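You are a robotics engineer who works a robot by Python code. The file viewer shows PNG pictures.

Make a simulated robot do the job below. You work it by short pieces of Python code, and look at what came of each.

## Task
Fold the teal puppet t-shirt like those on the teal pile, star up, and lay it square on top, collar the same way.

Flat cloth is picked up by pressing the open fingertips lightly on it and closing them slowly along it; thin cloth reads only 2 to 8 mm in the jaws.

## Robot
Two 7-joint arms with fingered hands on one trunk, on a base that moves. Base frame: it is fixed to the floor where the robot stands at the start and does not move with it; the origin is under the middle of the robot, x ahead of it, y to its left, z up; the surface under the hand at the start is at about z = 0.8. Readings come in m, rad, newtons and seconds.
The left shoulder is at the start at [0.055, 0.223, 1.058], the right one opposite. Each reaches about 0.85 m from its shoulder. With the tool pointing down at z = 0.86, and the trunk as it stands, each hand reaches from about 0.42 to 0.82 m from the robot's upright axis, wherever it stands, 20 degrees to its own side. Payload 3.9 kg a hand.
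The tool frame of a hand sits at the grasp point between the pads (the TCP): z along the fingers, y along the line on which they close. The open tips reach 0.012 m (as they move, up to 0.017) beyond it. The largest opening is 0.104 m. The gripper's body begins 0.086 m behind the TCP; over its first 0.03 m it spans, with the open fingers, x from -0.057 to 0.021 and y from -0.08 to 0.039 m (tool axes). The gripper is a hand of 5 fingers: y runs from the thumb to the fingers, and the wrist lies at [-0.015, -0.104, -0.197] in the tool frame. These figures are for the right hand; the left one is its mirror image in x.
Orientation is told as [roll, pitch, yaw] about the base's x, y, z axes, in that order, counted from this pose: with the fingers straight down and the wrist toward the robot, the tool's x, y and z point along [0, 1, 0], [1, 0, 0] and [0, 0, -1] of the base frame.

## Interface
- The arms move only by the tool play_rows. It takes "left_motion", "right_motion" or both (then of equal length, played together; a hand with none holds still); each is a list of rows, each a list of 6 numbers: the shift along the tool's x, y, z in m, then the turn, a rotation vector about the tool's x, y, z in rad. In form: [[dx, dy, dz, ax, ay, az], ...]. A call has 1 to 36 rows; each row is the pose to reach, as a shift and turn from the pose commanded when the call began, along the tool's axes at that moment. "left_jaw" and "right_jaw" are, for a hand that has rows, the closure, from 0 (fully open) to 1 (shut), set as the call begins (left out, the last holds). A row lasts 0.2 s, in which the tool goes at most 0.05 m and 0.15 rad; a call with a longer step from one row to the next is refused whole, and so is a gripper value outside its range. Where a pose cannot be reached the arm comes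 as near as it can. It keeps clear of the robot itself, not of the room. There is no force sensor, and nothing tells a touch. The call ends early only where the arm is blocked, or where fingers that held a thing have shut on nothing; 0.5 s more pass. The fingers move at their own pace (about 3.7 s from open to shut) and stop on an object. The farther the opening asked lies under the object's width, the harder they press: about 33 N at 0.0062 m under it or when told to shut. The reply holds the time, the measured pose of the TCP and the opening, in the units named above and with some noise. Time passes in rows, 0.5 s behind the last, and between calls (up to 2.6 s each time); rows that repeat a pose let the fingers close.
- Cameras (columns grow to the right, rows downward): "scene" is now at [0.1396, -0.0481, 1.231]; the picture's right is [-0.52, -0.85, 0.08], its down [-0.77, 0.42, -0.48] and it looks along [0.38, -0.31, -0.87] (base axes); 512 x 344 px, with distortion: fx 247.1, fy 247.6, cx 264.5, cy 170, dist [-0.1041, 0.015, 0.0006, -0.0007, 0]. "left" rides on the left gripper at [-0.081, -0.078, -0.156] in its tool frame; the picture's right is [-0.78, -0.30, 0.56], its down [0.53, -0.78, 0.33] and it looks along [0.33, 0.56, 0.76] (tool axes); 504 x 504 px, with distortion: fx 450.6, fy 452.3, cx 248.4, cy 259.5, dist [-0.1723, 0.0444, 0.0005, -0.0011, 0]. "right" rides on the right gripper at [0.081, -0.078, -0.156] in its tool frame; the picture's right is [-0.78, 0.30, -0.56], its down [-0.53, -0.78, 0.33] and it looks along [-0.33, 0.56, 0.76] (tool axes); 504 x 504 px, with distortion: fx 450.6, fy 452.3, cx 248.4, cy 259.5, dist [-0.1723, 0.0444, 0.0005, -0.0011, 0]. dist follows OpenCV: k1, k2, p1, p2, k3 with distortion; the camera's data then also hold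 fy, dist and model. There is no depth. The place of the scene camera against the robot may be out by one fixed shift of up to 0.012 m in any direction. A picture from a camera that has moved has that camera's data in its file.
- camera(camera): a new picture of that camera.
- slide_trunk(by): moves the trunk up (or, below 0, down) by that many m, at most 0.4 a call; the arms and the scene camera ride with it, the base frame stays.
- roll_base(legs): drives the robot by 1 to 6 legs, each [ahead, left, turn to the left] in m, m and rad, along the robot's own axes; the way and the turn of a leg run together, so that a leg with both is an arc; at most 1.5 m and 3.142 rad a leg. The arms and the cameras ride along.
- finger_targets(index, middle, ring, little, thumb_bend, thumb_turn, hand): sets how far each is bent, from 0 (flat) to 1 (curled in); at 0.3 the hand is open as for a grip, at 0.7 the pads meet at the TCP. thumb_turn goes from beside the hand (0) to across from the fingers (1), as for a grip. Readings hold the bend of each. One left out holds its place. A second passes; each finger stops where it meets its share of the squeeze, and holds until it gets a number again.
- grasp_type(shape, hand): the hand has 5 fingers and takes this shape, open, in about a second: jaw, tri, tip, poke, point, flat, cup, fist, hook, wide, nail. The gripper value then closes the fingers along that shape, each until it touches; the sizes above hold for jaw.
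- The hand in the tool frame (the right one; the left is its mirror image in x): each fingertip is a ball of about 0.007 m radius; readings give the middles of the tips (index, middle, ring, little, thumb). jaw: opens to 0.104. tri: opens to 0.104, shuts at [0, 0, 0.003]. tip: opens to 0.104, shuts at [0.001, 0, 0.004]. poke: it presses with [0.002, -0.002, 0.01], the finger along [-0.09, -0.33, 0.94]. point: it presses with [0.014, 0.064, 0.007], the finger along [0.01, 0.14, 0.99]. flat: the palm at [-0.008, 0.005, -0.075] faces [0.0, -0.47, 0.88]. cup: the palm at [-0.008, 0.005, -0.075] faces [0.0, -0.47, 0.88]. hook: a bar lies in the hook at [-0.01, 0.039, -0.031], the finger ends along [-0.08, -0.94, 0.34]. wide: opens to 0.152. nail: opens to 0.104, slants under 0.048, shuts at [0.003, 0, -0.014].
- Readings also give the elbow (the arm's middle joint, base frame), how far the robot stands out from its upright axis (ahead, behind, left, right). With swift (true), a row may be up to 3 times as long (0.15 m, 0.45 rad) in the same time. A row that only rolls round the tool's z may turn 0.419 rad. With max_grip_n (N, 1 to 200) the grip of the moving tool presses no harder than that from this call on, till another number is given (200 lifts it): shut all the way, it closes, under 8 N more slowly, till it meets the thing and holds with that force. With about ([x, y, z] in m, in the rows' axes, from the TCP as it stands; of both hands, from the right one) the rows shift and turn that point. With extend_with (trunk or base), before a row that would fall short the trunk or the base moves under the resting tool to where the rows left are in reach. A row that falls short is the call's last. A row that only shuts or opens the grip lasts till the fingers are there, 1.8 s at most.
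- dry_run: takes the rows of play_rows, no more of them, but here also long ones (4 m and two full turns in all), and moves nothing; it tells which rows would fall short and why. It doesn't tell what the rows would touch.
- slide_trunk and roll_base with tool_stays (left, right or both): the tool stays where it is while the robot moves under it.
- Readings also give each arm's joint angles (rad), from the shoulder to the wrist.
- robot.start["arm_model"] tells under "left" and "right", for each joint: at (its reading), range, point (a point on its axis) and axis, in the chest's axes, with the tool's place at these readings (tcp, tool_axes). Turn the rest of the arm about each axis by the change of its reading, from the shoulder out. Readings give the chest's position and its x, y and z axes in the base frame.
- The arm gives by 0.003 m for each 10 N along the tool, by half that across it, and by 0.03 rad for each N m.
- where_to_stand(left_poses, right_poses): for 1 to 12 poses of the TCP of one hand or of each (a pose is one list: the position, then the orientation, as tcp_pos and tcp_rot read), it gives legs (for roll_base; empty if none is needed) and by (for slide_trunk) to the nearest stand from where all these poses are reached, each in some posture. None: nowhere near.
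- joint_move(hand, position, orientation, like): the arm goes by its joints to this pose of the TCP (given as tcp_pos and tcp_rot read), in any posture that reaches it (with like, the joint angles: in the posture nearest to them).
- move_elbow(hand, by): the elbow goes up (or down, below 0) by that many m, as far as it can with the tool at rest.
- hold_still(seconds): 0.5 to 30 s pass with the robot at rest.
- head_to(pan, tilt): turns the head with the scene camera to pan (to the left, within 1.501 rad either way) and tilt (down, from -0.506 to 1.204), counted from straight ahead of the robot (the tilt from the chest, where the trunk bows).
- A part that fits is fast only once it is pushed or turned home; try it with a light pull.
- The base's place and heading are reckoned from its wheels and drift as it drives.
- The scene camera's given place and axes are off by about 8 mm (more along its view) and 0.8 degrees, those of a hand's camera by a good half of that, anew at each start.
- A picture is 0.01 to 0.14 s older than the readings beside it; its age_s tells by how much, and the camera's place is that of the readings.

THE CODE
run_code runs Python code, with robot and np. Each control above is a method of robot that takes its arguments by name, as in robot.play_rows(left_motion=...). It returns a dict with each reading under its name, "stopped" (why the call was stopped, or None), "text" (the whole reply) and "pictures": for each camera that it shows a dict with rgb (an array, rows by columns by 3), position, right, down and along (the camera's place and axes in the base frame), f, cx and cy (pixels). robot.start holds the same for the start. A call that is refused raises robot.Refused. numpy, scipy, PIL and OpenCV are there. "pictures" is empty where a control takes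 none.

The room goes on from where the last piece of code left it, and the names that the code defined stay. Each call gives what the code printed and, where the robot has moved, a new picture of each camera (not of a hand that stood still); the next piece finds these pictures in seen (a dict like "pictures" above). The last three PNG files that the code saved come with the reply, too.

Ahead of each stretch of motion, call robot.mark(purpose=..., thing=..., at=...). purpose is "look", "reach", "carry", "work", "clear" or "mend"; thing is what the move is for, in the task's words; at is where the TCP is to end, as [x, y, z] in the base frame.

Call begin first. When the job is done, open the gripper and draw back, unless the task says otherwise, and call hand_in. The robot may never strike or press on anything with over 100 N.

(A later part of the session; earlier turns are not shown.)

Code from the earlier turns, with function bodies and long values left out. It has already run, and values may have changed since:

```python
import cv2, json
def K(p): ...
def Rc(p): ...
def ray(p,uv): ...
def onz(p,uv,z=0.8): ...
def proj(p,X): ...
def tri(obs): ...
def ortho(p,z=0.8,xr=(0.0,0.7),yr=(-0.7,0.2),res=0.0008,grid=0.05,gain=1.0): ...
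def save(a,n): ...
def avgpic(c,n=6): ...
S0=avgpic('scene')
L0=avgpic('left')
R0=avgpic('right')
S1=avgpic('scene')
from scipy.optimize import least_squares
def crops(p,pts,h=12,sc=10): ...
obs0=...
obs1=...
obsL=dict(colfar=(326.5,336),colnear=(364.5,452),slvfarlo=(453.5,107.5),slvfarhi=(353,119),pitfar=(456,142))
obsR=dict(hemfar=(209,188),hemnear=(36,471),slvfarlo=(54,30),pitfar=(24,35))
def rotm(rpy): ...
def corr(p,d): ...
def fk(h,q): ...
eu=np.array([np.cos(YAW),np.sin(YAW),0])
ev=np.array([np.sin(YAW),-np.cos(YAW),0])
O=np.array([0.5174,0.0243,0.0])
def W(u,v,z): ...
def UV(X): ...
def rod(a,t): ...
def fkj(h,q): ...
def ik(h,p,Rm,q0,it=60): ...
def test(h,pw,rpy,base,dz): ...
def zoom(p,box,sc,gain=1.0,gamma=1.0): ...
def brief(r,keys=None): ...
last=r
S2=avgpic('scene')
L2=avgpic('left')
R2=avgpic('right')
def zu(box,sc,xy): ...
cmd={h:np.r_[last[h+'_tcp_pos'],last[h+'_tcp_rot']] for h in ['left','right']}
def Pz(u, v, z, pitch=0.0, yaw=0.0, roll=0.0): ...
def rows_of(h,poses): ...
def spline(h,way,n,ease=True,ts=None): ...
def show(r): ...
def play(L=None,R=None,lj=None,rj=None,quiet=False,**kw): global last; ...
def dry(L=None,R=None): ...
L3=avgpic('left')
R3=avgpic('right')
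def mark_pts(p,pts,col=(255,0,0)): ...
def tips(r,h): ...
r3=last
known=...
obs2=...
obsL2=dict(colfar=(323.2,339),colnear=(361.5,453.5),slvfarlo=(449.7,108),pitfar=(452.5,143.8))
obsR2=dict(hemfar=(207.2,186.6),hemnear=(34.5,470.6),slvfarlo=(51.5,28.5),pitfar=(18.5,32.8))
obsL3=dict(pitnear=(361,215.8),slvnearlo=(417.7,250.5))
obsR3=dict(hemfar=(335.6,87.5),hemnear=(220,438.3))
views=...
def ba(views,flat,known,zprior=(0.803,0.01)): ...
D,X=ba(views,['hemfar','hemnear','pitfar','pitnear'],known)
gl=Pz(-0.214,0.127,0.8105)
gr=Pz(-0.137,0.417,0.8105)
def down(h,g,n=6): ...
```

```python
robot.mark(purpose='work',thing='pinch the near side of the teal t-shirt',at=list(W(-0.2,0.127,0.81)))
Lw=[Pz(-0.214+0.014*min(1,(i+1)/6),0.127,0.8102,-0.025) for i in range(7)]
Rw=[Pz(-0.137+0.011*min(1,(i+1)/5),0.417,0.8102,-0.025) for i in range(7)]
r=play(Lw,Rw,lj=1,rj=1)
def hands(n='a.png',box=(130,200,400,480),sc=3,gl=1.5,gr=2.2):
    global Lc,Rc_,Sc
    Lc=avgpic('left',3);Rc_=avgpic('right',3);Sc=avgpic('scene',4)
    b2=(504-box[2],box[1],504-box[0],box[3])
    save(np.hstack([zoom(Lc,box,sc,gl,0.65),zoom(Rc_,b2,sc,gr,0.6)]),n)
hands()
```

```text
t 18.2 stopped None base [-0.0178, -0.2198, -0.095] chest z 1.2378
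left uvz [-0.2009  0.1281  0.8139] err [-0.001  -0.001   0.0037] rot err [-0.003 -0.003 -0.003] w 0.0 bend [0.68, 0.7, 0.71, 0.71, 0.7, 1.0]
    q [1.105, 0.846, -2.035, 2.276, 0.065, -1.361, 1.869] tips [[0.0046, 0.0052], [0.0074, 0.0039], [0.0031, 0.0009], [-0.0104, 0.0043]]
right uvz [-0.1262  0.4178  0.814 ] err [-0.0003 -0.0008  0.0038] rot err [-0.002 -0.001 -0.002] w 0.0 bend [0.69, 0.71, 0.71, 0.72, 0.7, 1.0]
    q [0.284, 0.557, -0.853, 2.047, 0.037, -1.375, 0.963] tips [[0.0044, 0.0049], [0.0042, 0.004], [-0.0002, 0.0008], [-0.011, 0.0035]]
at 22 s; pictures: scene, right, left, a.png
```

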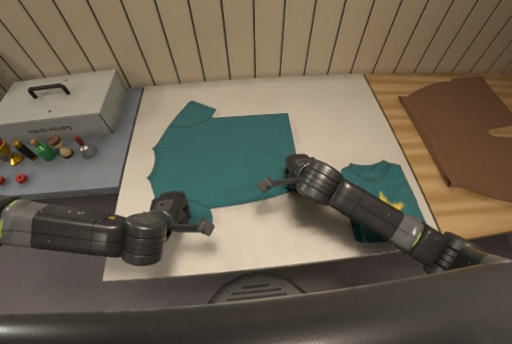

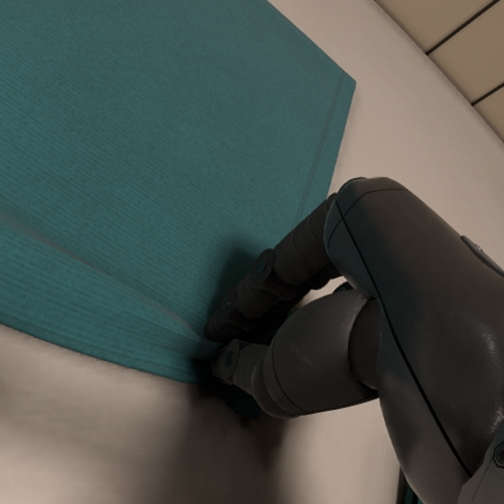

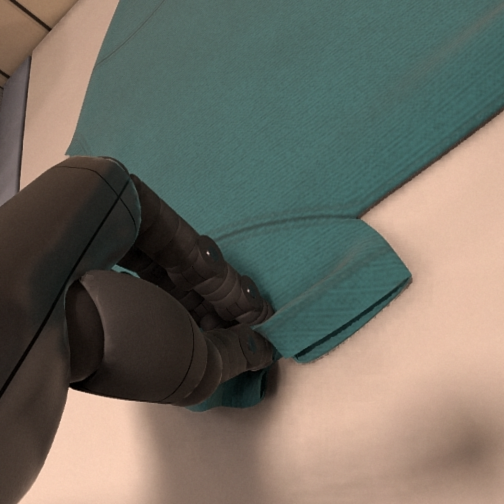

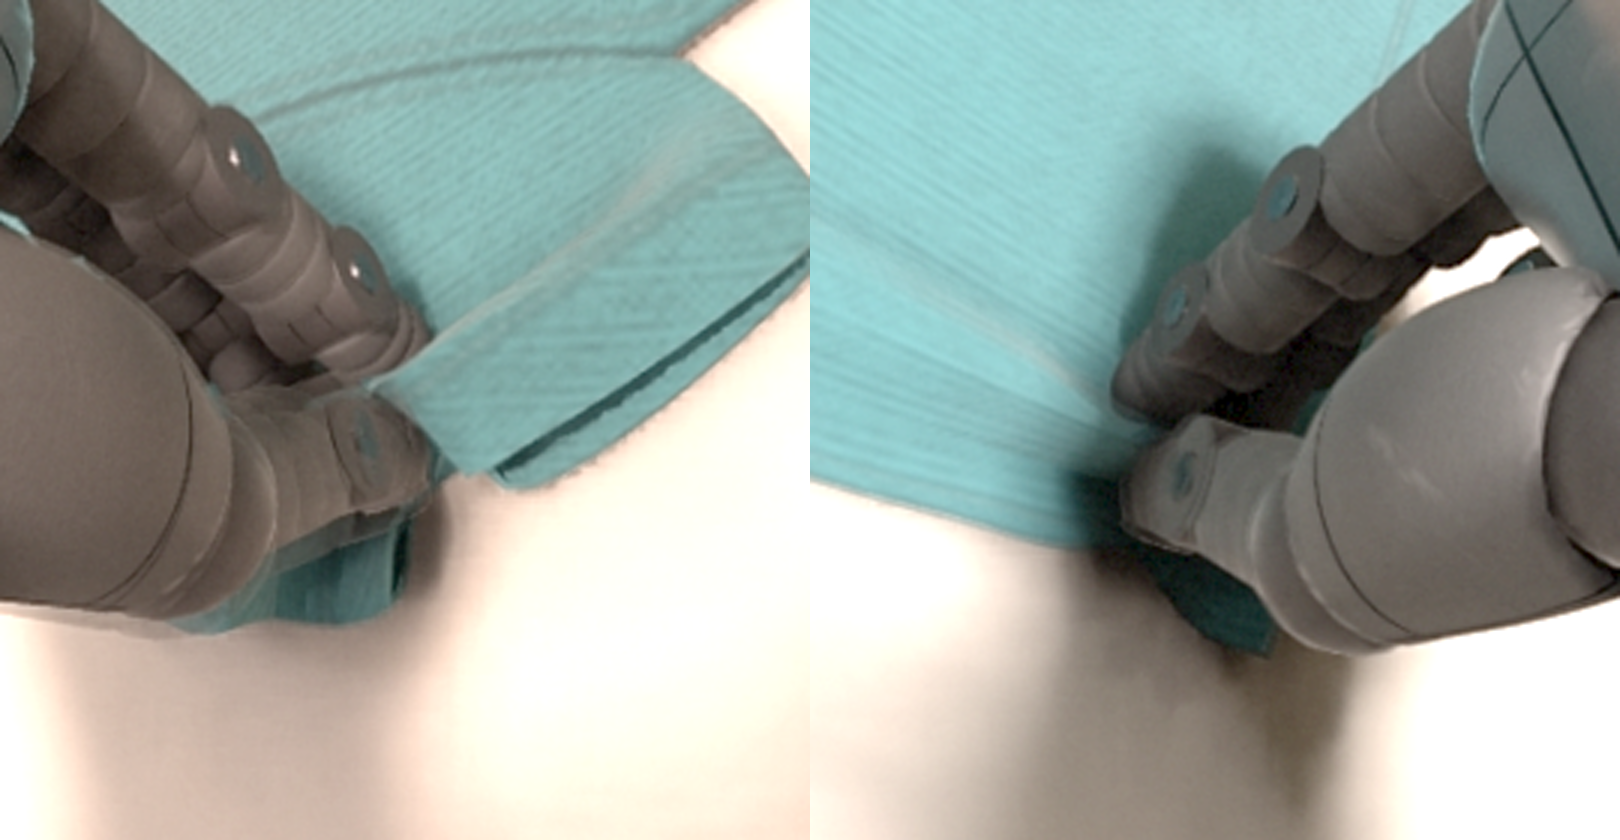

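```python
r=robot.camera(camera='scene');show(r)
print(r['left_fingertips'],r['right_fingertips'])
hands()
def top(p=None,n='b.png',z=0.803,ur=(-0.3,0.3),vr=(-0.06,0.52),res=0.0006,cam='scene',gain=1.3,lines=True):
    p=corr(p or Sc,D[cam])
    us=np.arange(ur[1],ur[0],-res);vs=np.arange(vr[0],vr[1],res);V,U=np.meshgrid(vs,us)
    P=O+U.ravel()[:,None]*eu+V.ravel()[:,None]*ev+[0,0,z]
    uv=proj(p,P).astype(np.float32)
    o=cv2.remap(np.ascontiguousarray(p['rgb']),uv[:,0].reshape(U.shape),uv[:,1].reshape(U.shape),cv2.INTER_CUBIC)
    o=(np.clip(o/255*gain,0,1)**0.75*255).astype(np.uint8);g=o.copy()
    for u in np.arange(np.ceil(ur[0]/.05)*.05,ur[1],.05):
        y=int(round((ur[1]-u)/res));cv2.line(g,(0,y),(o.shape[1],y),(255,255,255),1)
        for im in (o,g): cv2.putText(im,'%.2f'%u,(2,y-2),0,0.45,(255,0,0),1)
    for v in np.arange(np.ceil(vr[0]/.05)*.05,vr[1],.05):
        x=int(round((v-vr[0])/res));cv2.line(g,(x,0),(x,o.shape[0]),(255,255,255),1)
        for im in (o,g): cv2.putText(im,'%.2f'%v,(x+2,12),0,0.45,(255,0,0),1)
    if lines: o=(0.8*o+0.2*g).astype(np.uint8)
    if n: save(o,n)
    return o
top();
```

```text
Traceback (most recent call last):
  File "code17", line 2, in <module>
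    r=robot.camera(camera='scene');show(r)
                                   ~~~~^^^
  File "code11", line 20, in show
    print('t',r['t'],'stopped',r['stopped'],'base',r['robot x, y, heading'],'chest z',r['chest position'][2])
              ~^^^^^
KeyError: 't'
at 22 s; pictures: none, as the robot has not moved
```

```python
print(r.keys(),r['text'])
hands()
def top(p=None,n='b.png',z=0.803,ur=(-0.3,0.3),vr=(-0.06,0.52),res=0.0006,cam='scene',gain=1.3,lines=True):
    p=corr(p or Sc,D[cam])
    us=np.arange(ur[1],ur[0],-res);vs=np.arange(vr[0],vr[1],res);V,U=np.meshgrid(vs,us)
    P=O+U.ravel()[:,None]*eu+V.ravel()[:,None]*ev+[0,0,z]
    uv=proj(p,P).astype(np.float32)
    o=cv2.remap(np.ascontiguousarray(p['rgb']),uv[:,0].reshape(U.shape),uv[:,1].reshape(U.shape),cv2.INTER_CUBIC)
    o=(np.clip(o/255*gain,0,1)**0.75*255).astype(np.uint8);g=o.copy()
    for u in np.arange(np.ceil(ur[0]/.05)*.05,ur[1],.05):
        y=int(round((ur[1]-u)/res));cv2.line(g,(0,y),(o.shape[1],y),(255,255,255),1)
        for im in (o,g): cv2.putText(im,'%.2f'%u,(2,y-2),0,0.45,(255,0,0),1)
    for v in np.arange(np.ceil(vr[0]/.05)*.05,vr[1],.05):
        x=int(round((v-vr[0])/res));cv2.line(g,(x,0),(x,o.shape[0]),(255,255,255),1)
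        for im in (o,g): cv2.putText(im,'%.2f'%v,(x+2,12),0,0.45,(255,0,0),1)
    if lines: o=(0.8*o+0.2*g).astype(np.uint8)
    if n: save(o,n)
    return o
top();
```

```text
dict_keys(['stopped', 'text', 'taken', 'pictures']) taken
at 22 s; pictures: a.png, b.png
```

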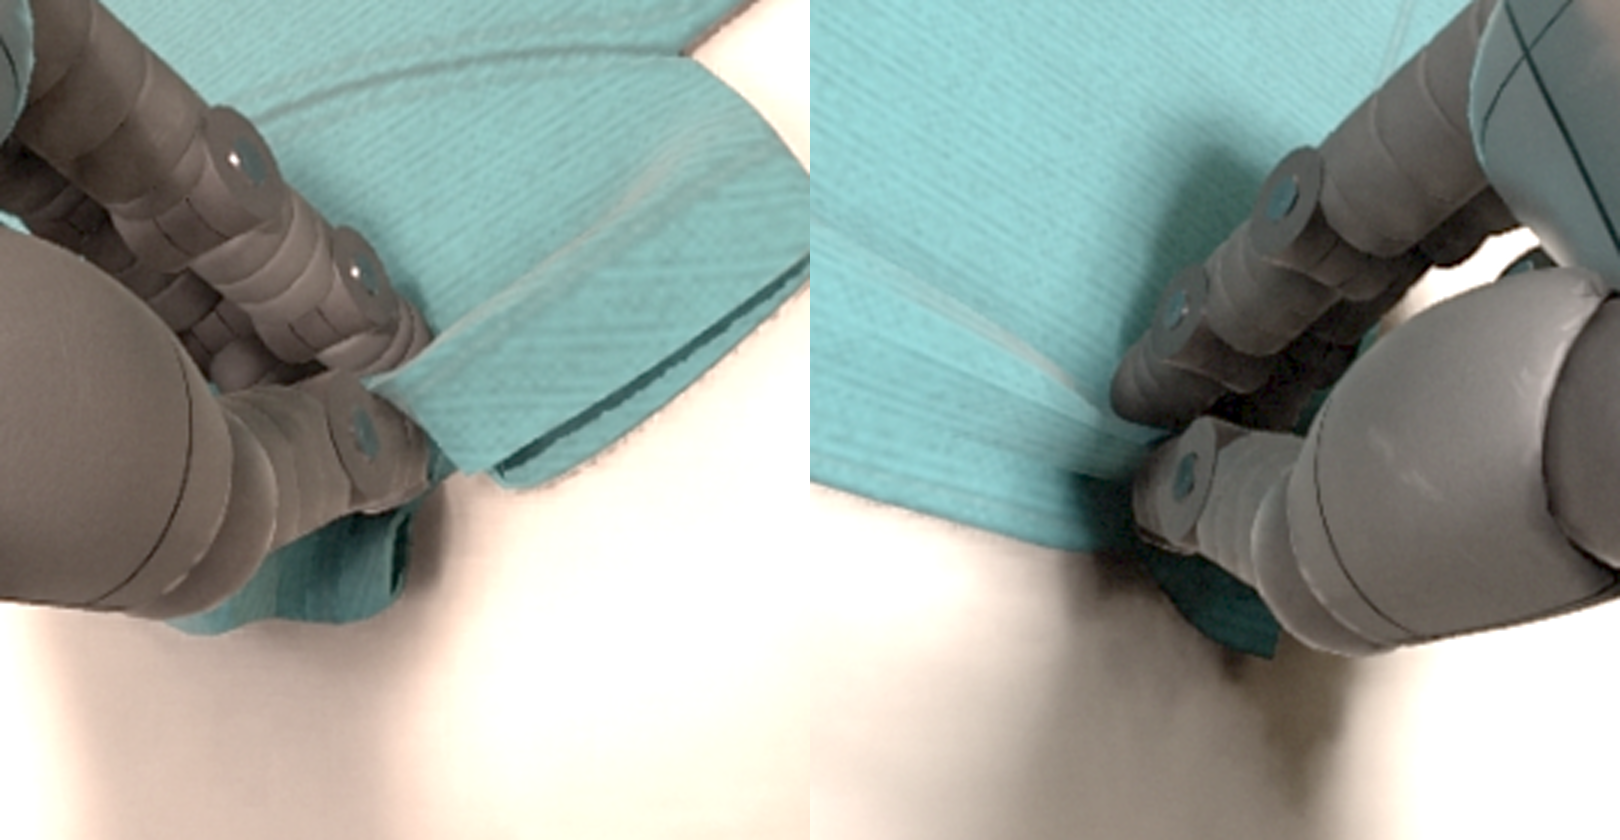

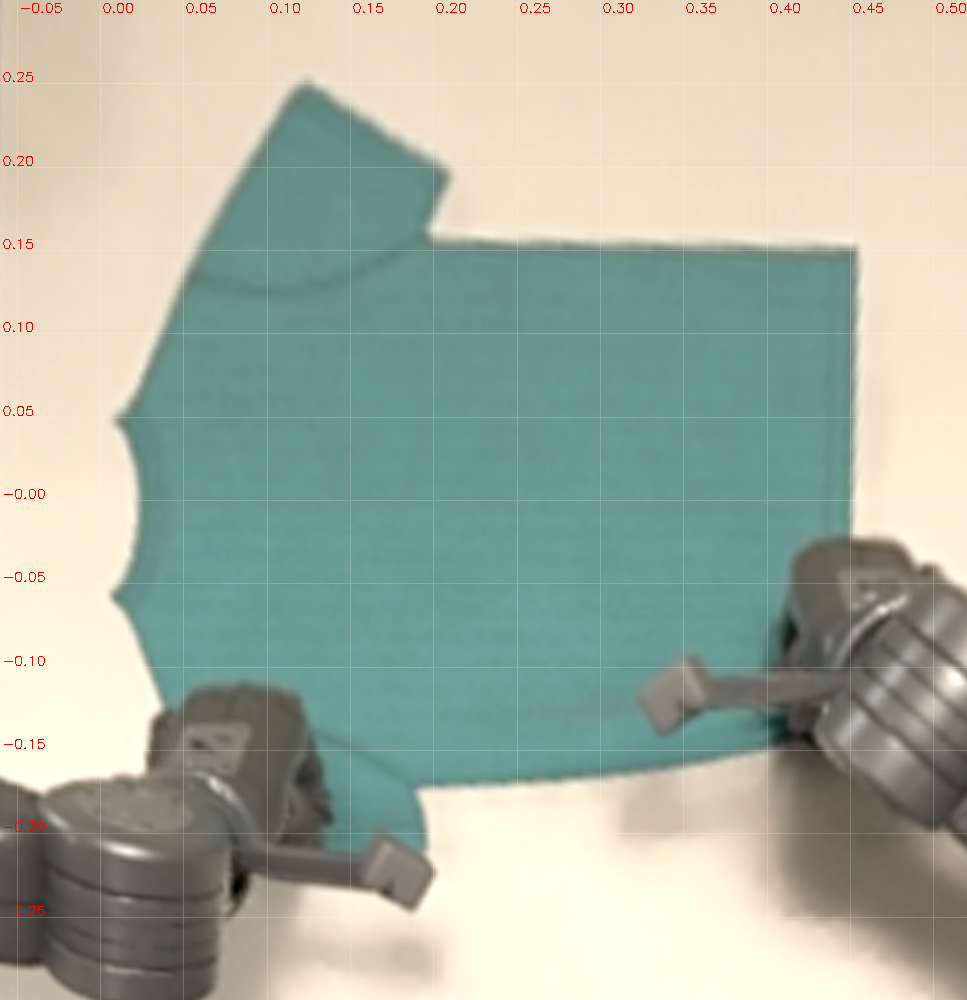

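```python
def arc(uc,ru,rz,v,z0,z1,a0,a1,n,p0,p1,sgn=1,v1=None):
    out=[]
    for k in range(1,n+1):
        a=a0+(a1-a0)*k/n;f=a/np.pi
        out.append(Pz(uc-sgn*ru*np.cos(a),v if v1 is None else v+(v1-v)*f,z0+(z1-z0)*f+rz*np.sin(a),p0+(p1-p0)*f))
    return out
Lw=arc(-0.089,0.111,0.095,0.127,0.813,0.822,0,np.pi*0.55,9,-0.025,0.7)
Rw=arc(-0.088,0.038,0.028,0.417,0.813,0.822,0,np.pi*0.55,9,-0.025,0.7)
robot.mark(purpose='work',thing='fold the near side of the teal t-shirt over',at=list(W(0.022,0.127,0.822)))
r=play(Lw,Rw)
hands();top();
```

```text
t 25.3 stopped None base [-0.0178, -0.2198, -0.095] chest z 1.2366
left uvz [-0.0728  0.1273  0.9126] err [-0.0012 -0.0002  0.0008] rot err [-0.002  -0.0038 -0.001 ] w 0.0 bend [0.68, 0.71, 0.72, 0.72, 0.7, 1.0]
    q [1.51, 0.75, -1.806, 1.838, 1.178, -1.201, 1.206] tips [[0.004, 0.0049], [0.0045, 0.0037], [0.0, 0.0006], [-0.0065, 0.0028]]
right uvz [-0.082   0.4178  0.8466] err [-0.0001 -0.0008  0.001 ] rot err [ 0.002  -0.0038 -0.001 ] w 0.0 bend [0.71, 0.7, 0.72, 0.72, 0.7, 1.0]
    q [0.59, 0.408, -0.74, 1.744, 0.511, -1.686, 0.742] tips [[0.0002, 0.0031], [0.0055, 0.004], [-0.0003, 0.0012], [-0.0106, 0.003]]
at 25 s; pictures: scene, right, left, a.png, b.png
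```

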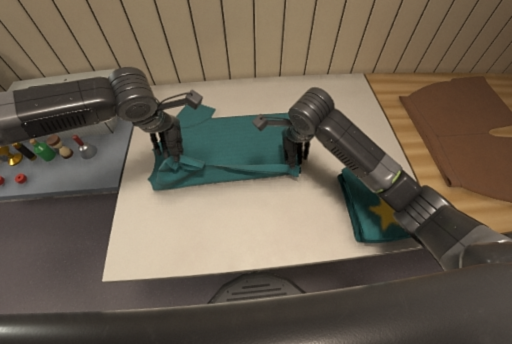

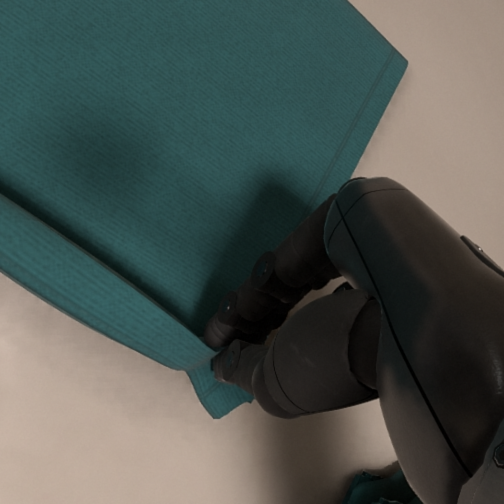

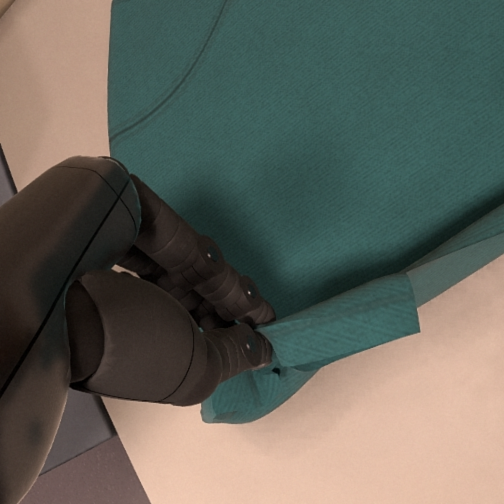

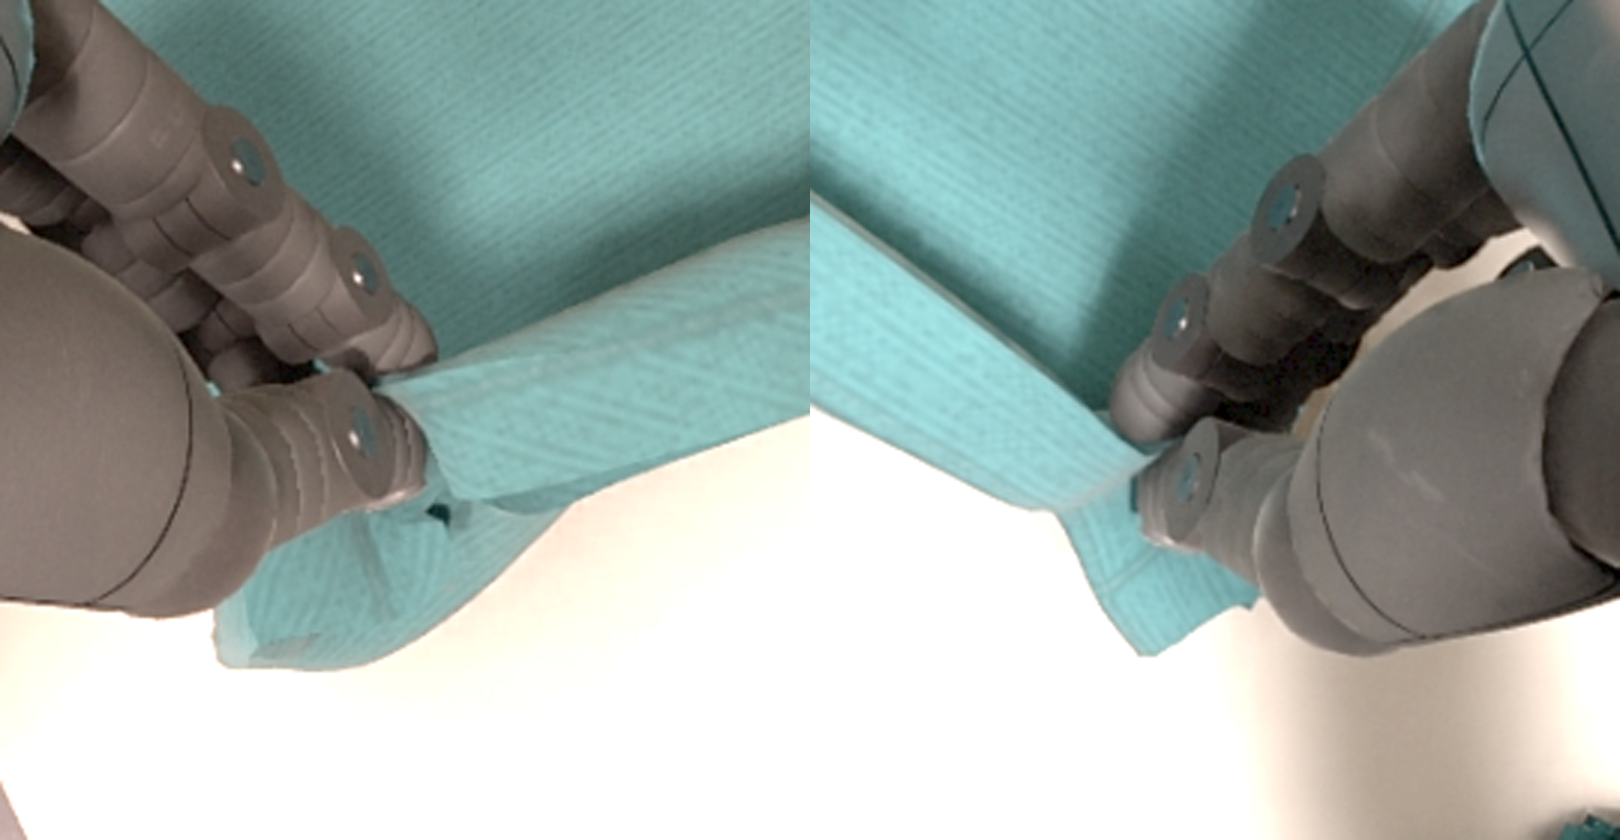

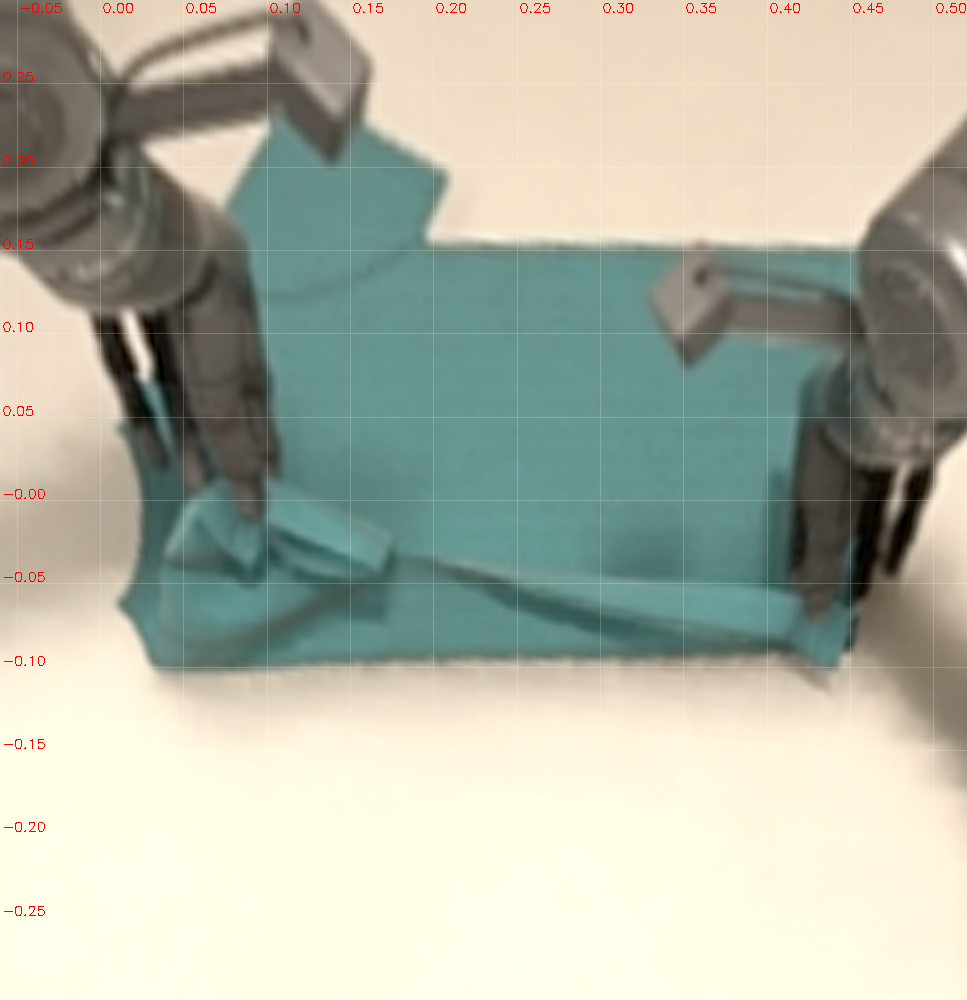

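```python
Lw=arc(-0.089,0.111,0.095,0.127,0.813,0.826,np.pi*0.55,np.pi,8,-0.025,0.75)
Rw=arc(-0.088,0.034,0.028,0.417,0.813,0.824,np.pi*0.55,np.pi,8,-0.025,0.75)
r=play(Lw,Rw)
hands();top();
```

```text
t 28.3 stopped None base [-0.0178, -0.2198, -0.095] chest z 1.2367
left uvz [0.0218 0.1274 0.827 ] err [-0.0002 -0.0004  0.001 ] rot err [ 0.004 -0.003  0.001] w 0.0 bend [0.68, 0.71, 0.72, 0.72, 0.7, 1.0]
    q [1.295, 0.244, -1.695, 0.658, 1.592, -1.326, 0.433] tips [[0.0044, 0.005], [0.0045, 0.0037], [0.0, 0.0006], [-0.0065, 0.0028]]
right uvz [-0.054   0.4177  0.8252] err [-0.     -0.0007  0.0012] rot err [ 0.002 -0.003  0.001] w 0.0 bend [0.71, 0.7, 0.72, 0.72, 0.7, 1.0]
    q [0.799, 0.229, -0.731, 1.171, 0.693, -1.778, 0.538] tips [[-0.0002, 0.0023], [0.0045, 0.0042], [-0.0003, 0.0012], [-0.0106, 0.003]]
at 37 s; pictures: scene, right, left, a.png, b.png
```

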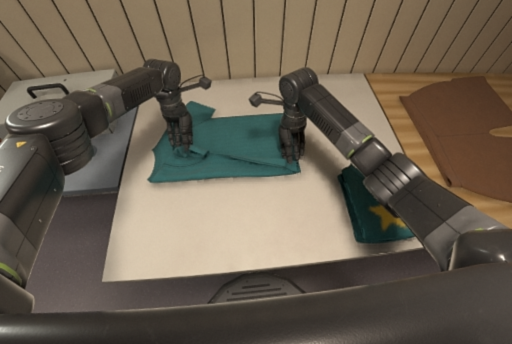

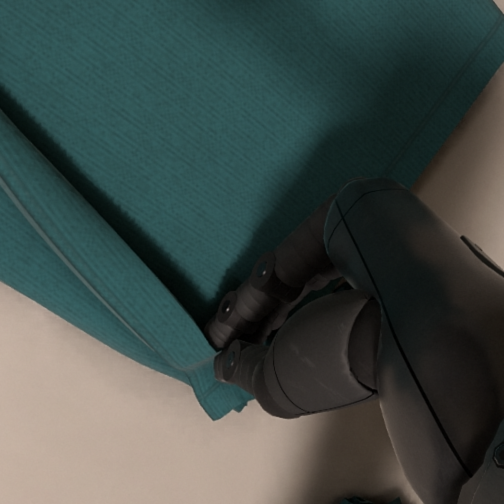

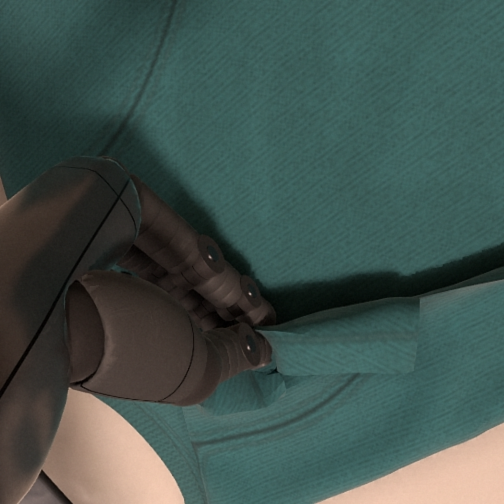

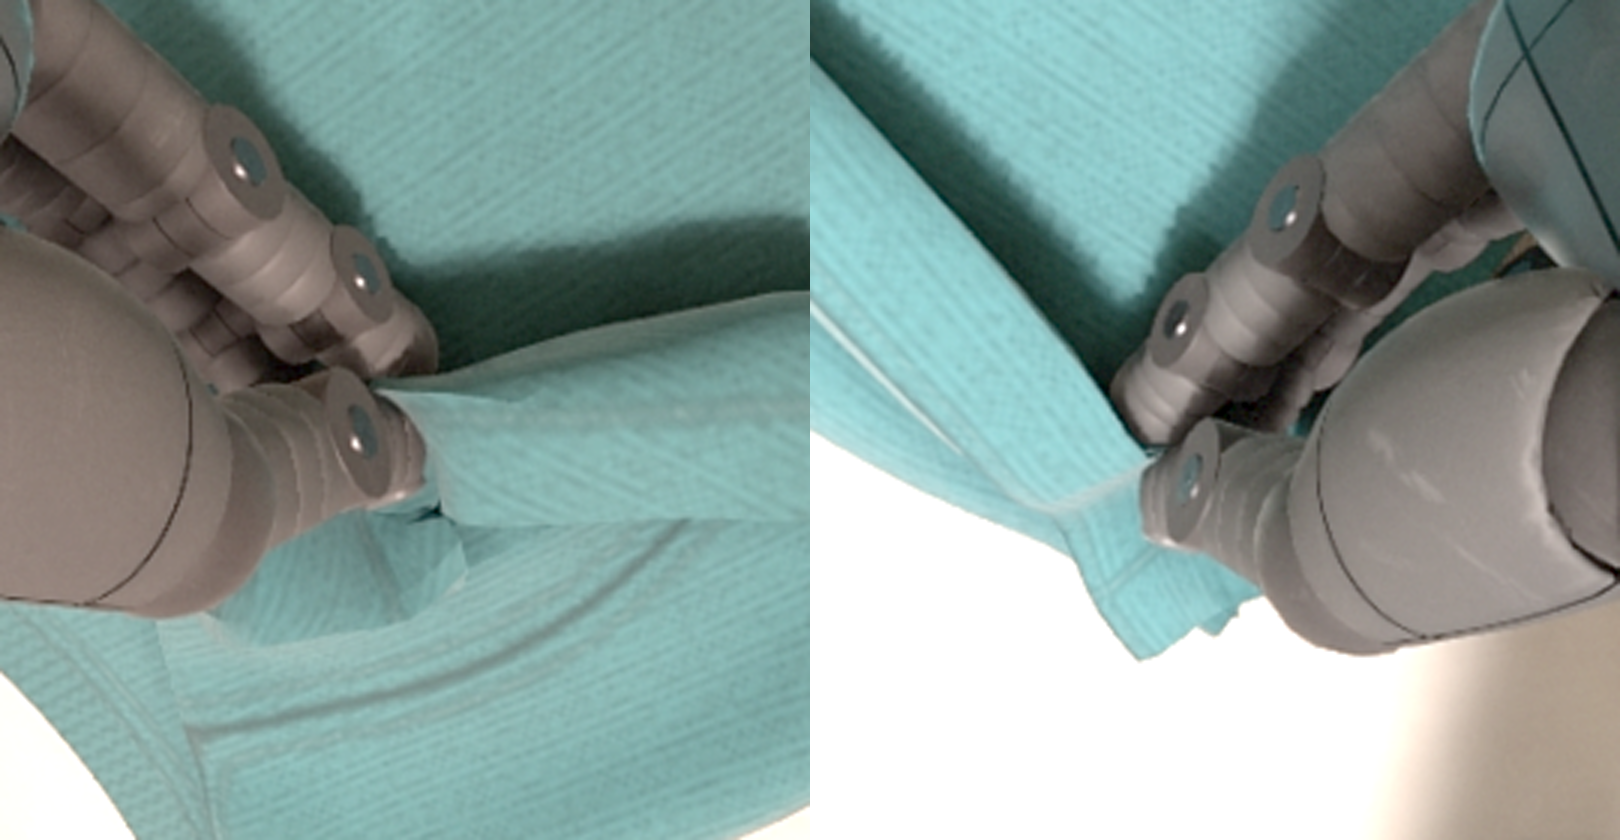

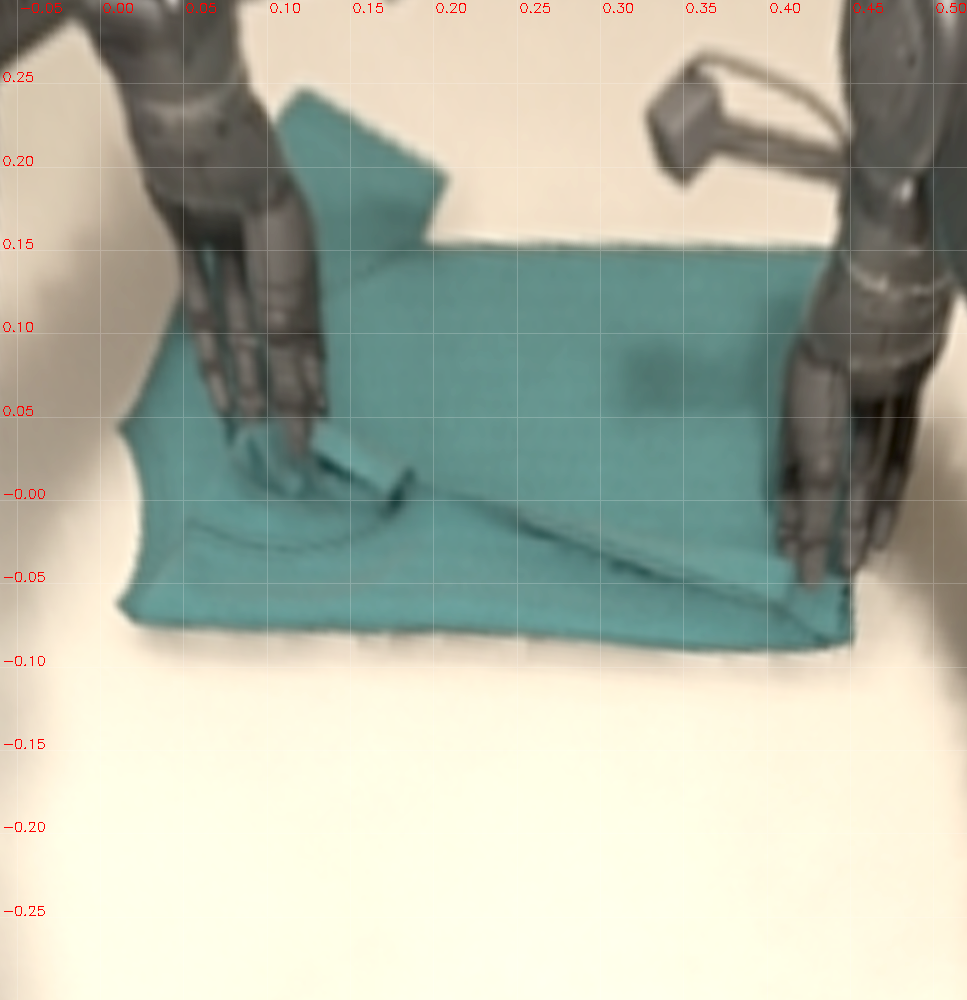

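```python
kw=dict(n=None,z=0.807,ur=(-0.15,0.1),res=0.0005)
save(np.vstack([top(Lc,cam='left',**kw),top(Rc_,cam='right',gain=1.8,**kw)]),'a.png')
save(top(Sc,**kw),'b.png')
print(UV(Lc['position']),UV(Rc_['position']),UV(Sc['position']))
```

```text
[[0.0698 0.2098 0.9947]] [[-0.004   0.3367  0.9923]] [[-0.4363  0.296   1.4145]]
at 37 s; pictures: a.png, b.png
```

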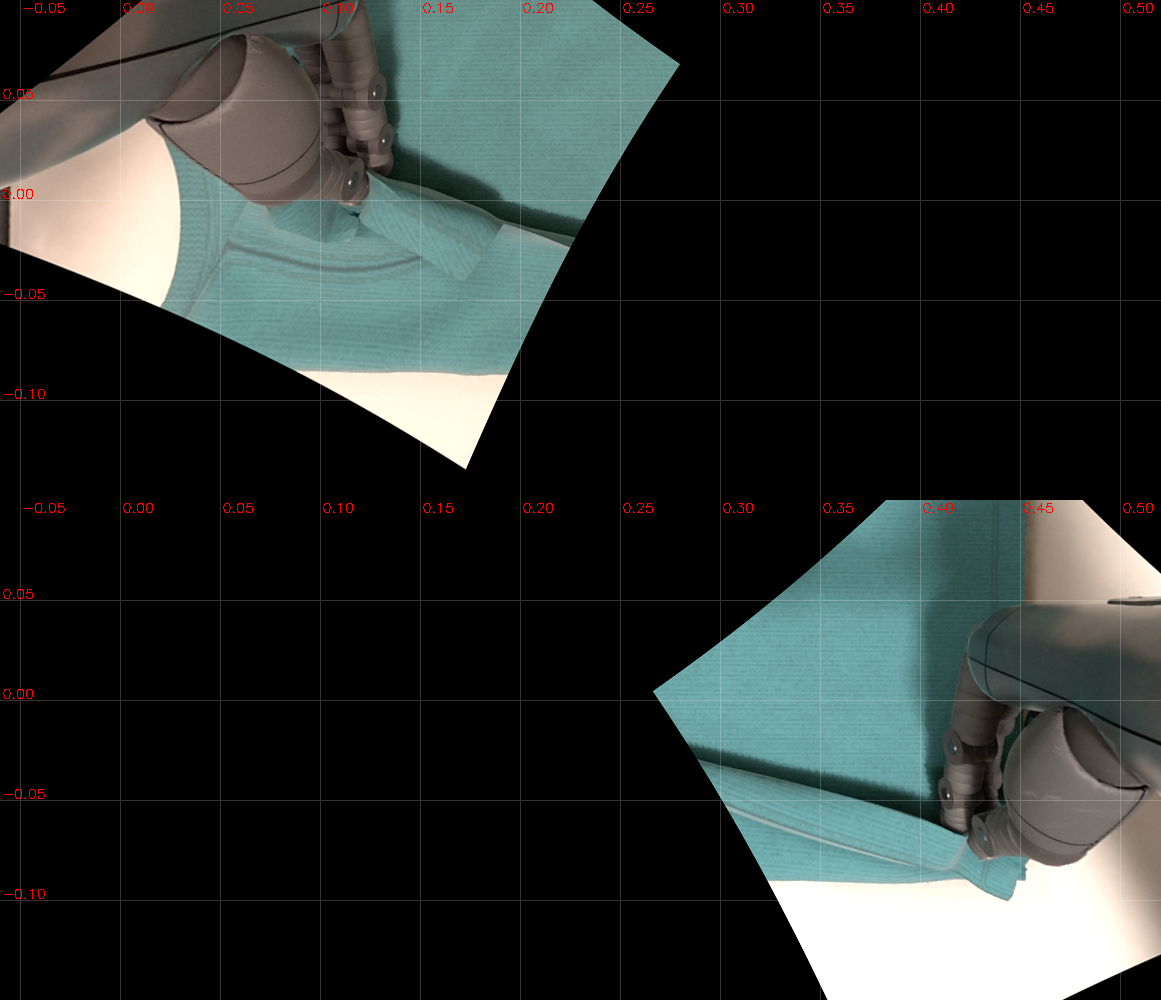

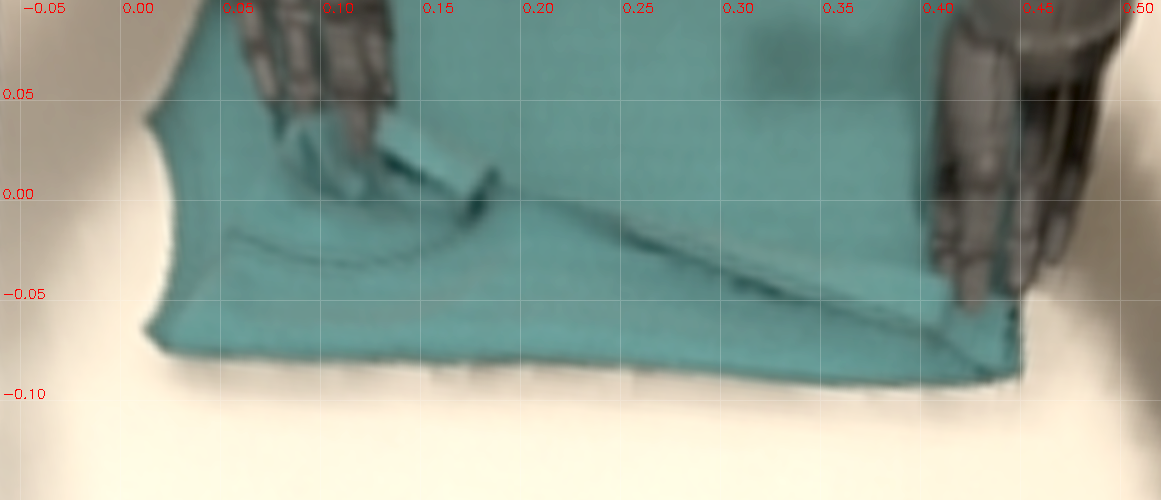

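```python
robot.mark(purpose='work',thing='set the near fold of the teal t-shirt to the width of the pile',at=list(W(-0.003,0.127,0.826)))
r=play(spline('left',[Pz(-0.003,0.127,0.826,0.75)],4),spline('right',[Pz(-0.057,0.417,0.824,0.75)],4))
hands()
kw=dict(n=None,z=0.81,ur=(-0.15,0.1),res=0.0005)
def three(n='b.png',**k):
    k=dict(kw,**k);a=np.maximum(top(Lc,cam='left',**k),top(Rc_,cam='right',gain=1.8,**k));save(np.vstack([a,top(Sc,**k)]),n)
three()
```

```text
t 39.7 stopped None base [-0.0178, -0.2198, -0.095] chest z 1.2376
left uvz [-0.0041  0.1275  0.8274] err [-0.0012 -0.0004  0.0014] rot err [ 0.004 -0.003  0.001] w 0.0 bend [0.68, 0.71, 0.72, 0.72, 0.7, 1.0]
    q [1.314, 0.353, -1.747, 0.899, 1.593, -1.293, 0.567] tips [[0.0044, 0.005], [0.0045, 0.0037], [0.0, 0.0006], [-0.0065, 0.0028]]
right uvz [-0.0577  0.418   0.8245] err [-0.0008 -0.001   0.0005] rot err [ 0.    -0.003 -0.001] w 0.0 bend [0.71, 0.7, 0.72, 0.72, 0.7, 1.0]
    q [0.787, 0.236, -0.731, 1.189, 0.693, -1.782, 0.543] tips [[-0.0002, 0.0023], [0.0045, 0.0042], [-0.0003, 0.0012], [-0.0106, 0.003]]
at 40 s; pictures: scene, right, left, a.png, b.png
```

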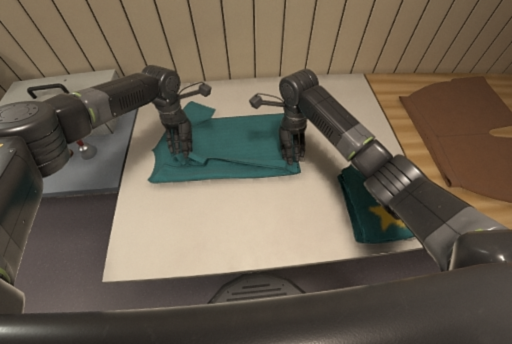

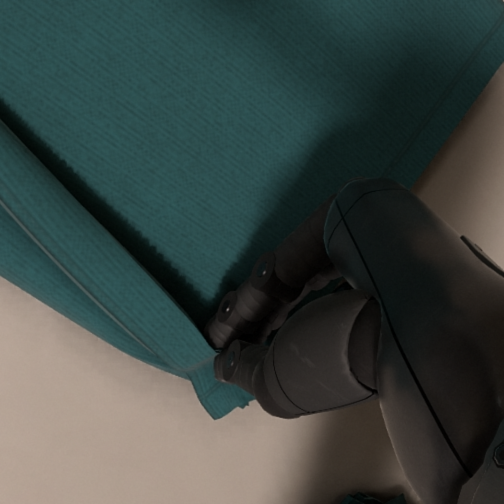

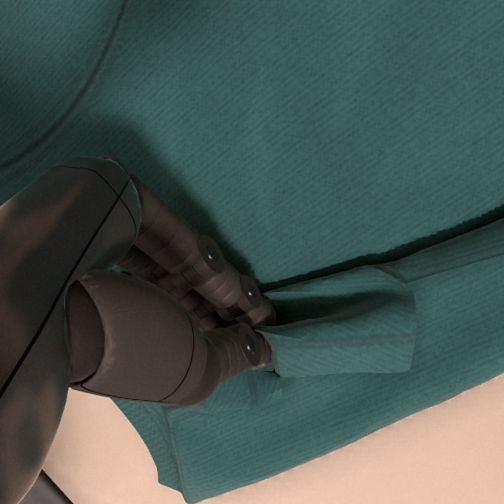

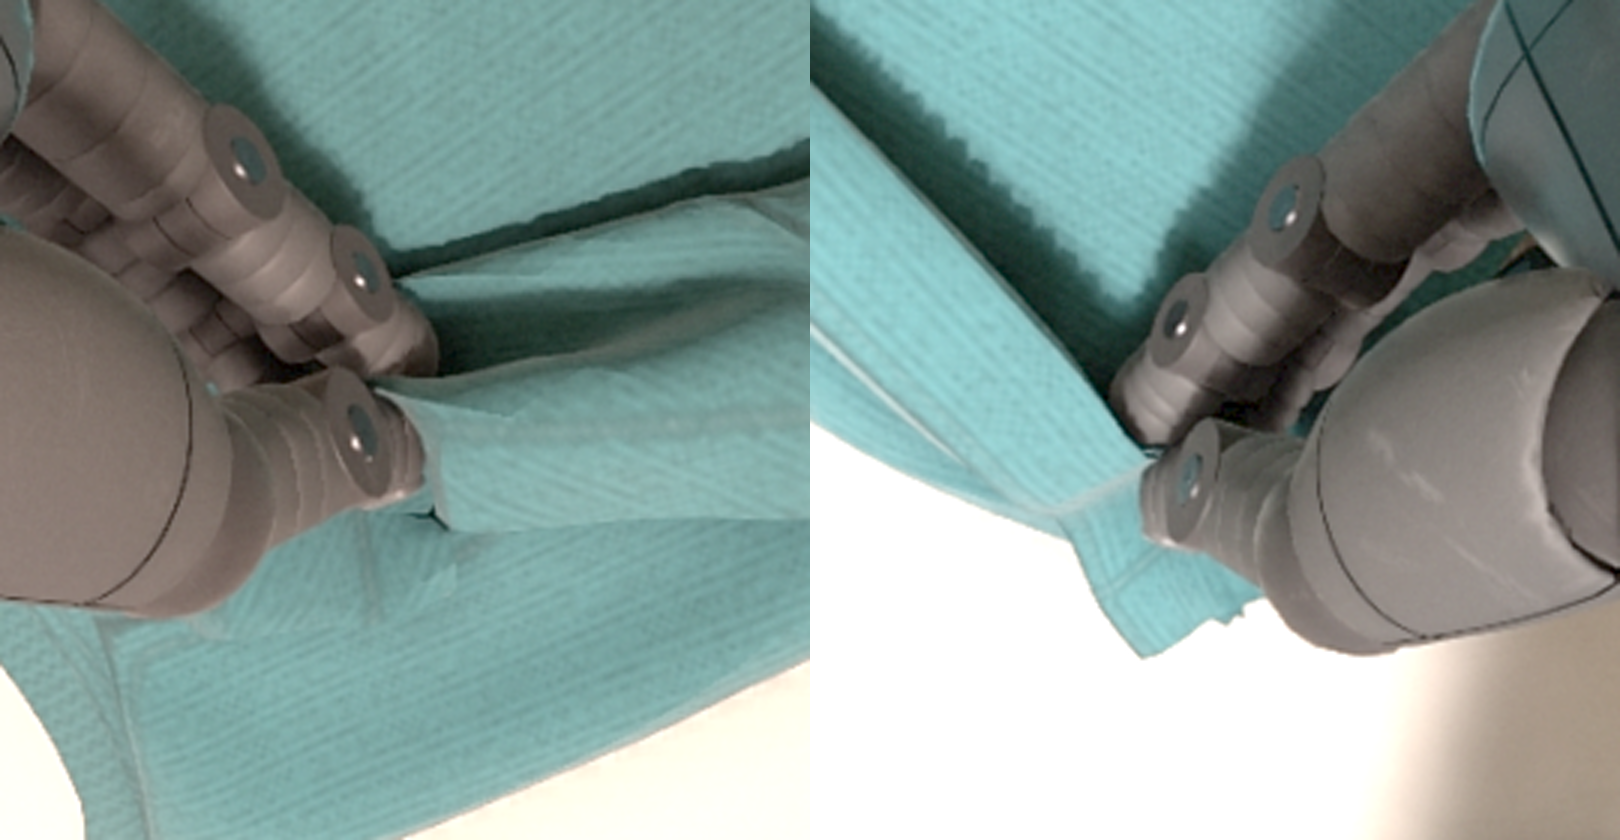

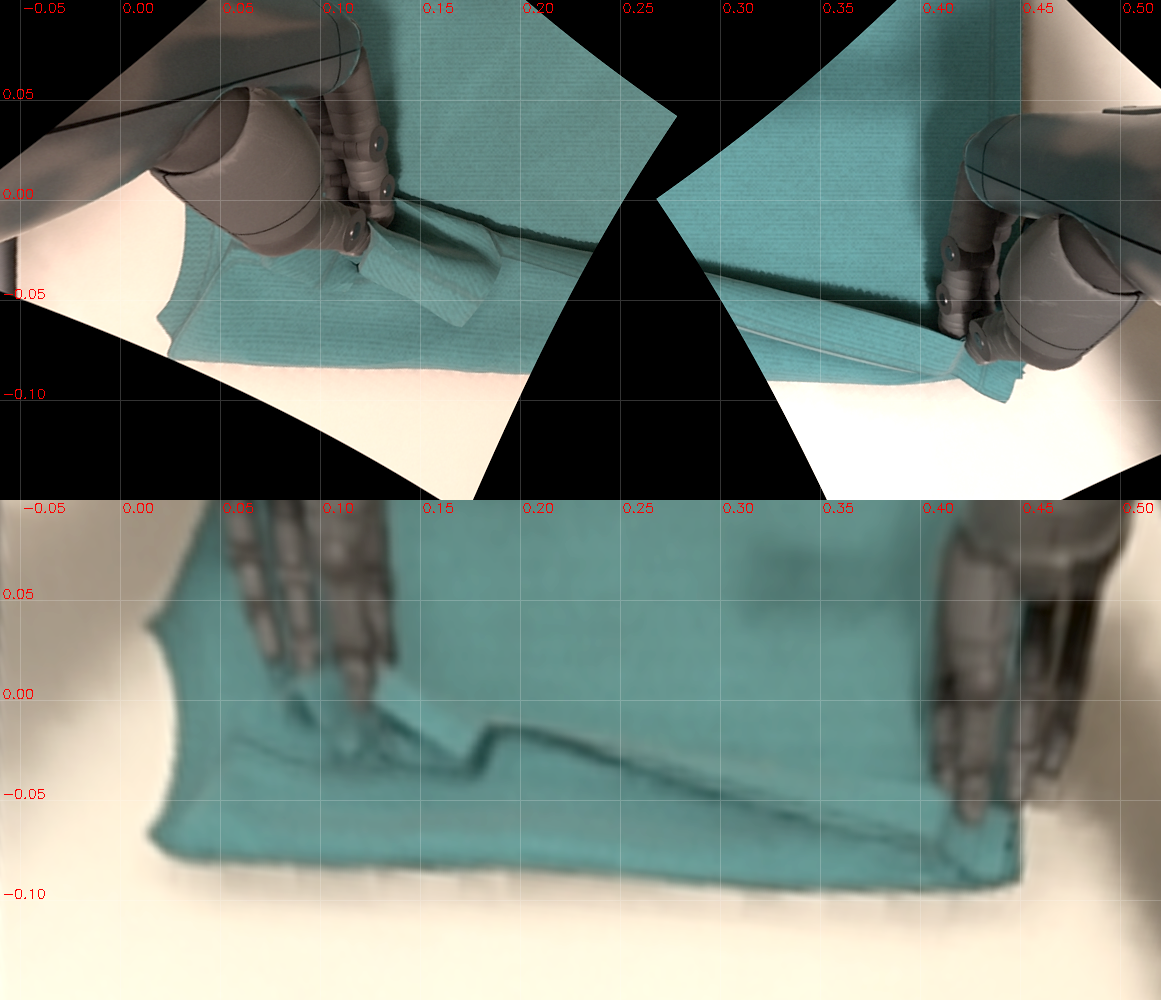

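```python
robot.mark(purpose='mend',thing='near fold of the teal t-shirt, too far in',at=list(W(-0.006,0.127,0.826)))
up=spline('left',[Pz(-0.012,0.127,0.862,0.72),Pz(-0.05,0.127,0.898,0.65),Pz(-0.108,0.127,0.900,0.6)],7)
dn=[Pz(-0.108+0.102*np.sin(a),0.127,0.826+0.074*np.cos(a)**0.9,0.6+0.15*a/(np.pi/2)) for a in np.linspace(0,np.pi/2,9)[1:]]
r=play(up+[up[-1]]+dn)
hands();three()
```

```text
t 43.8 stopped None base [-0.0178, -0.2198, -0.095] chest z 1.2365
left uvz [-0.0072  0.128   0.8271] err [-0.0013 -0.0009  0.0011] rot err [ 0.     0.    -0.003] w 0.0 bend [0.68, 0.71, 0.72, 0.72, 0.7, 1.0]
    q [1.311, 0.363, -1.735, 0.918, 1.583, -1.3, 0.578] tips [[0.0044, 0.005], [0.0045, 0.0037], [0.0, 0.0006], [-0.0065, 0.0028]]
right uvz [-0.0576  0.4181  0.8245] err [-0.0007 -0.0011  0.0005] rot err [ 0.002 -0.003  0.001] w 0.0 bend [0.71, 0.7, 0.72, 0.72, 0.7, 1.0]
    q [0.789, 0.236, -0.73, 1.192, 0.693, -1.785, 0.545] tips [[-0.0002, 0.0023], [0.0045, 0.0042], [-0.0003, 0.0012], [-0.0106, 0.003]]
at 44 s; pictures: scene, left, a.png, b.png
```

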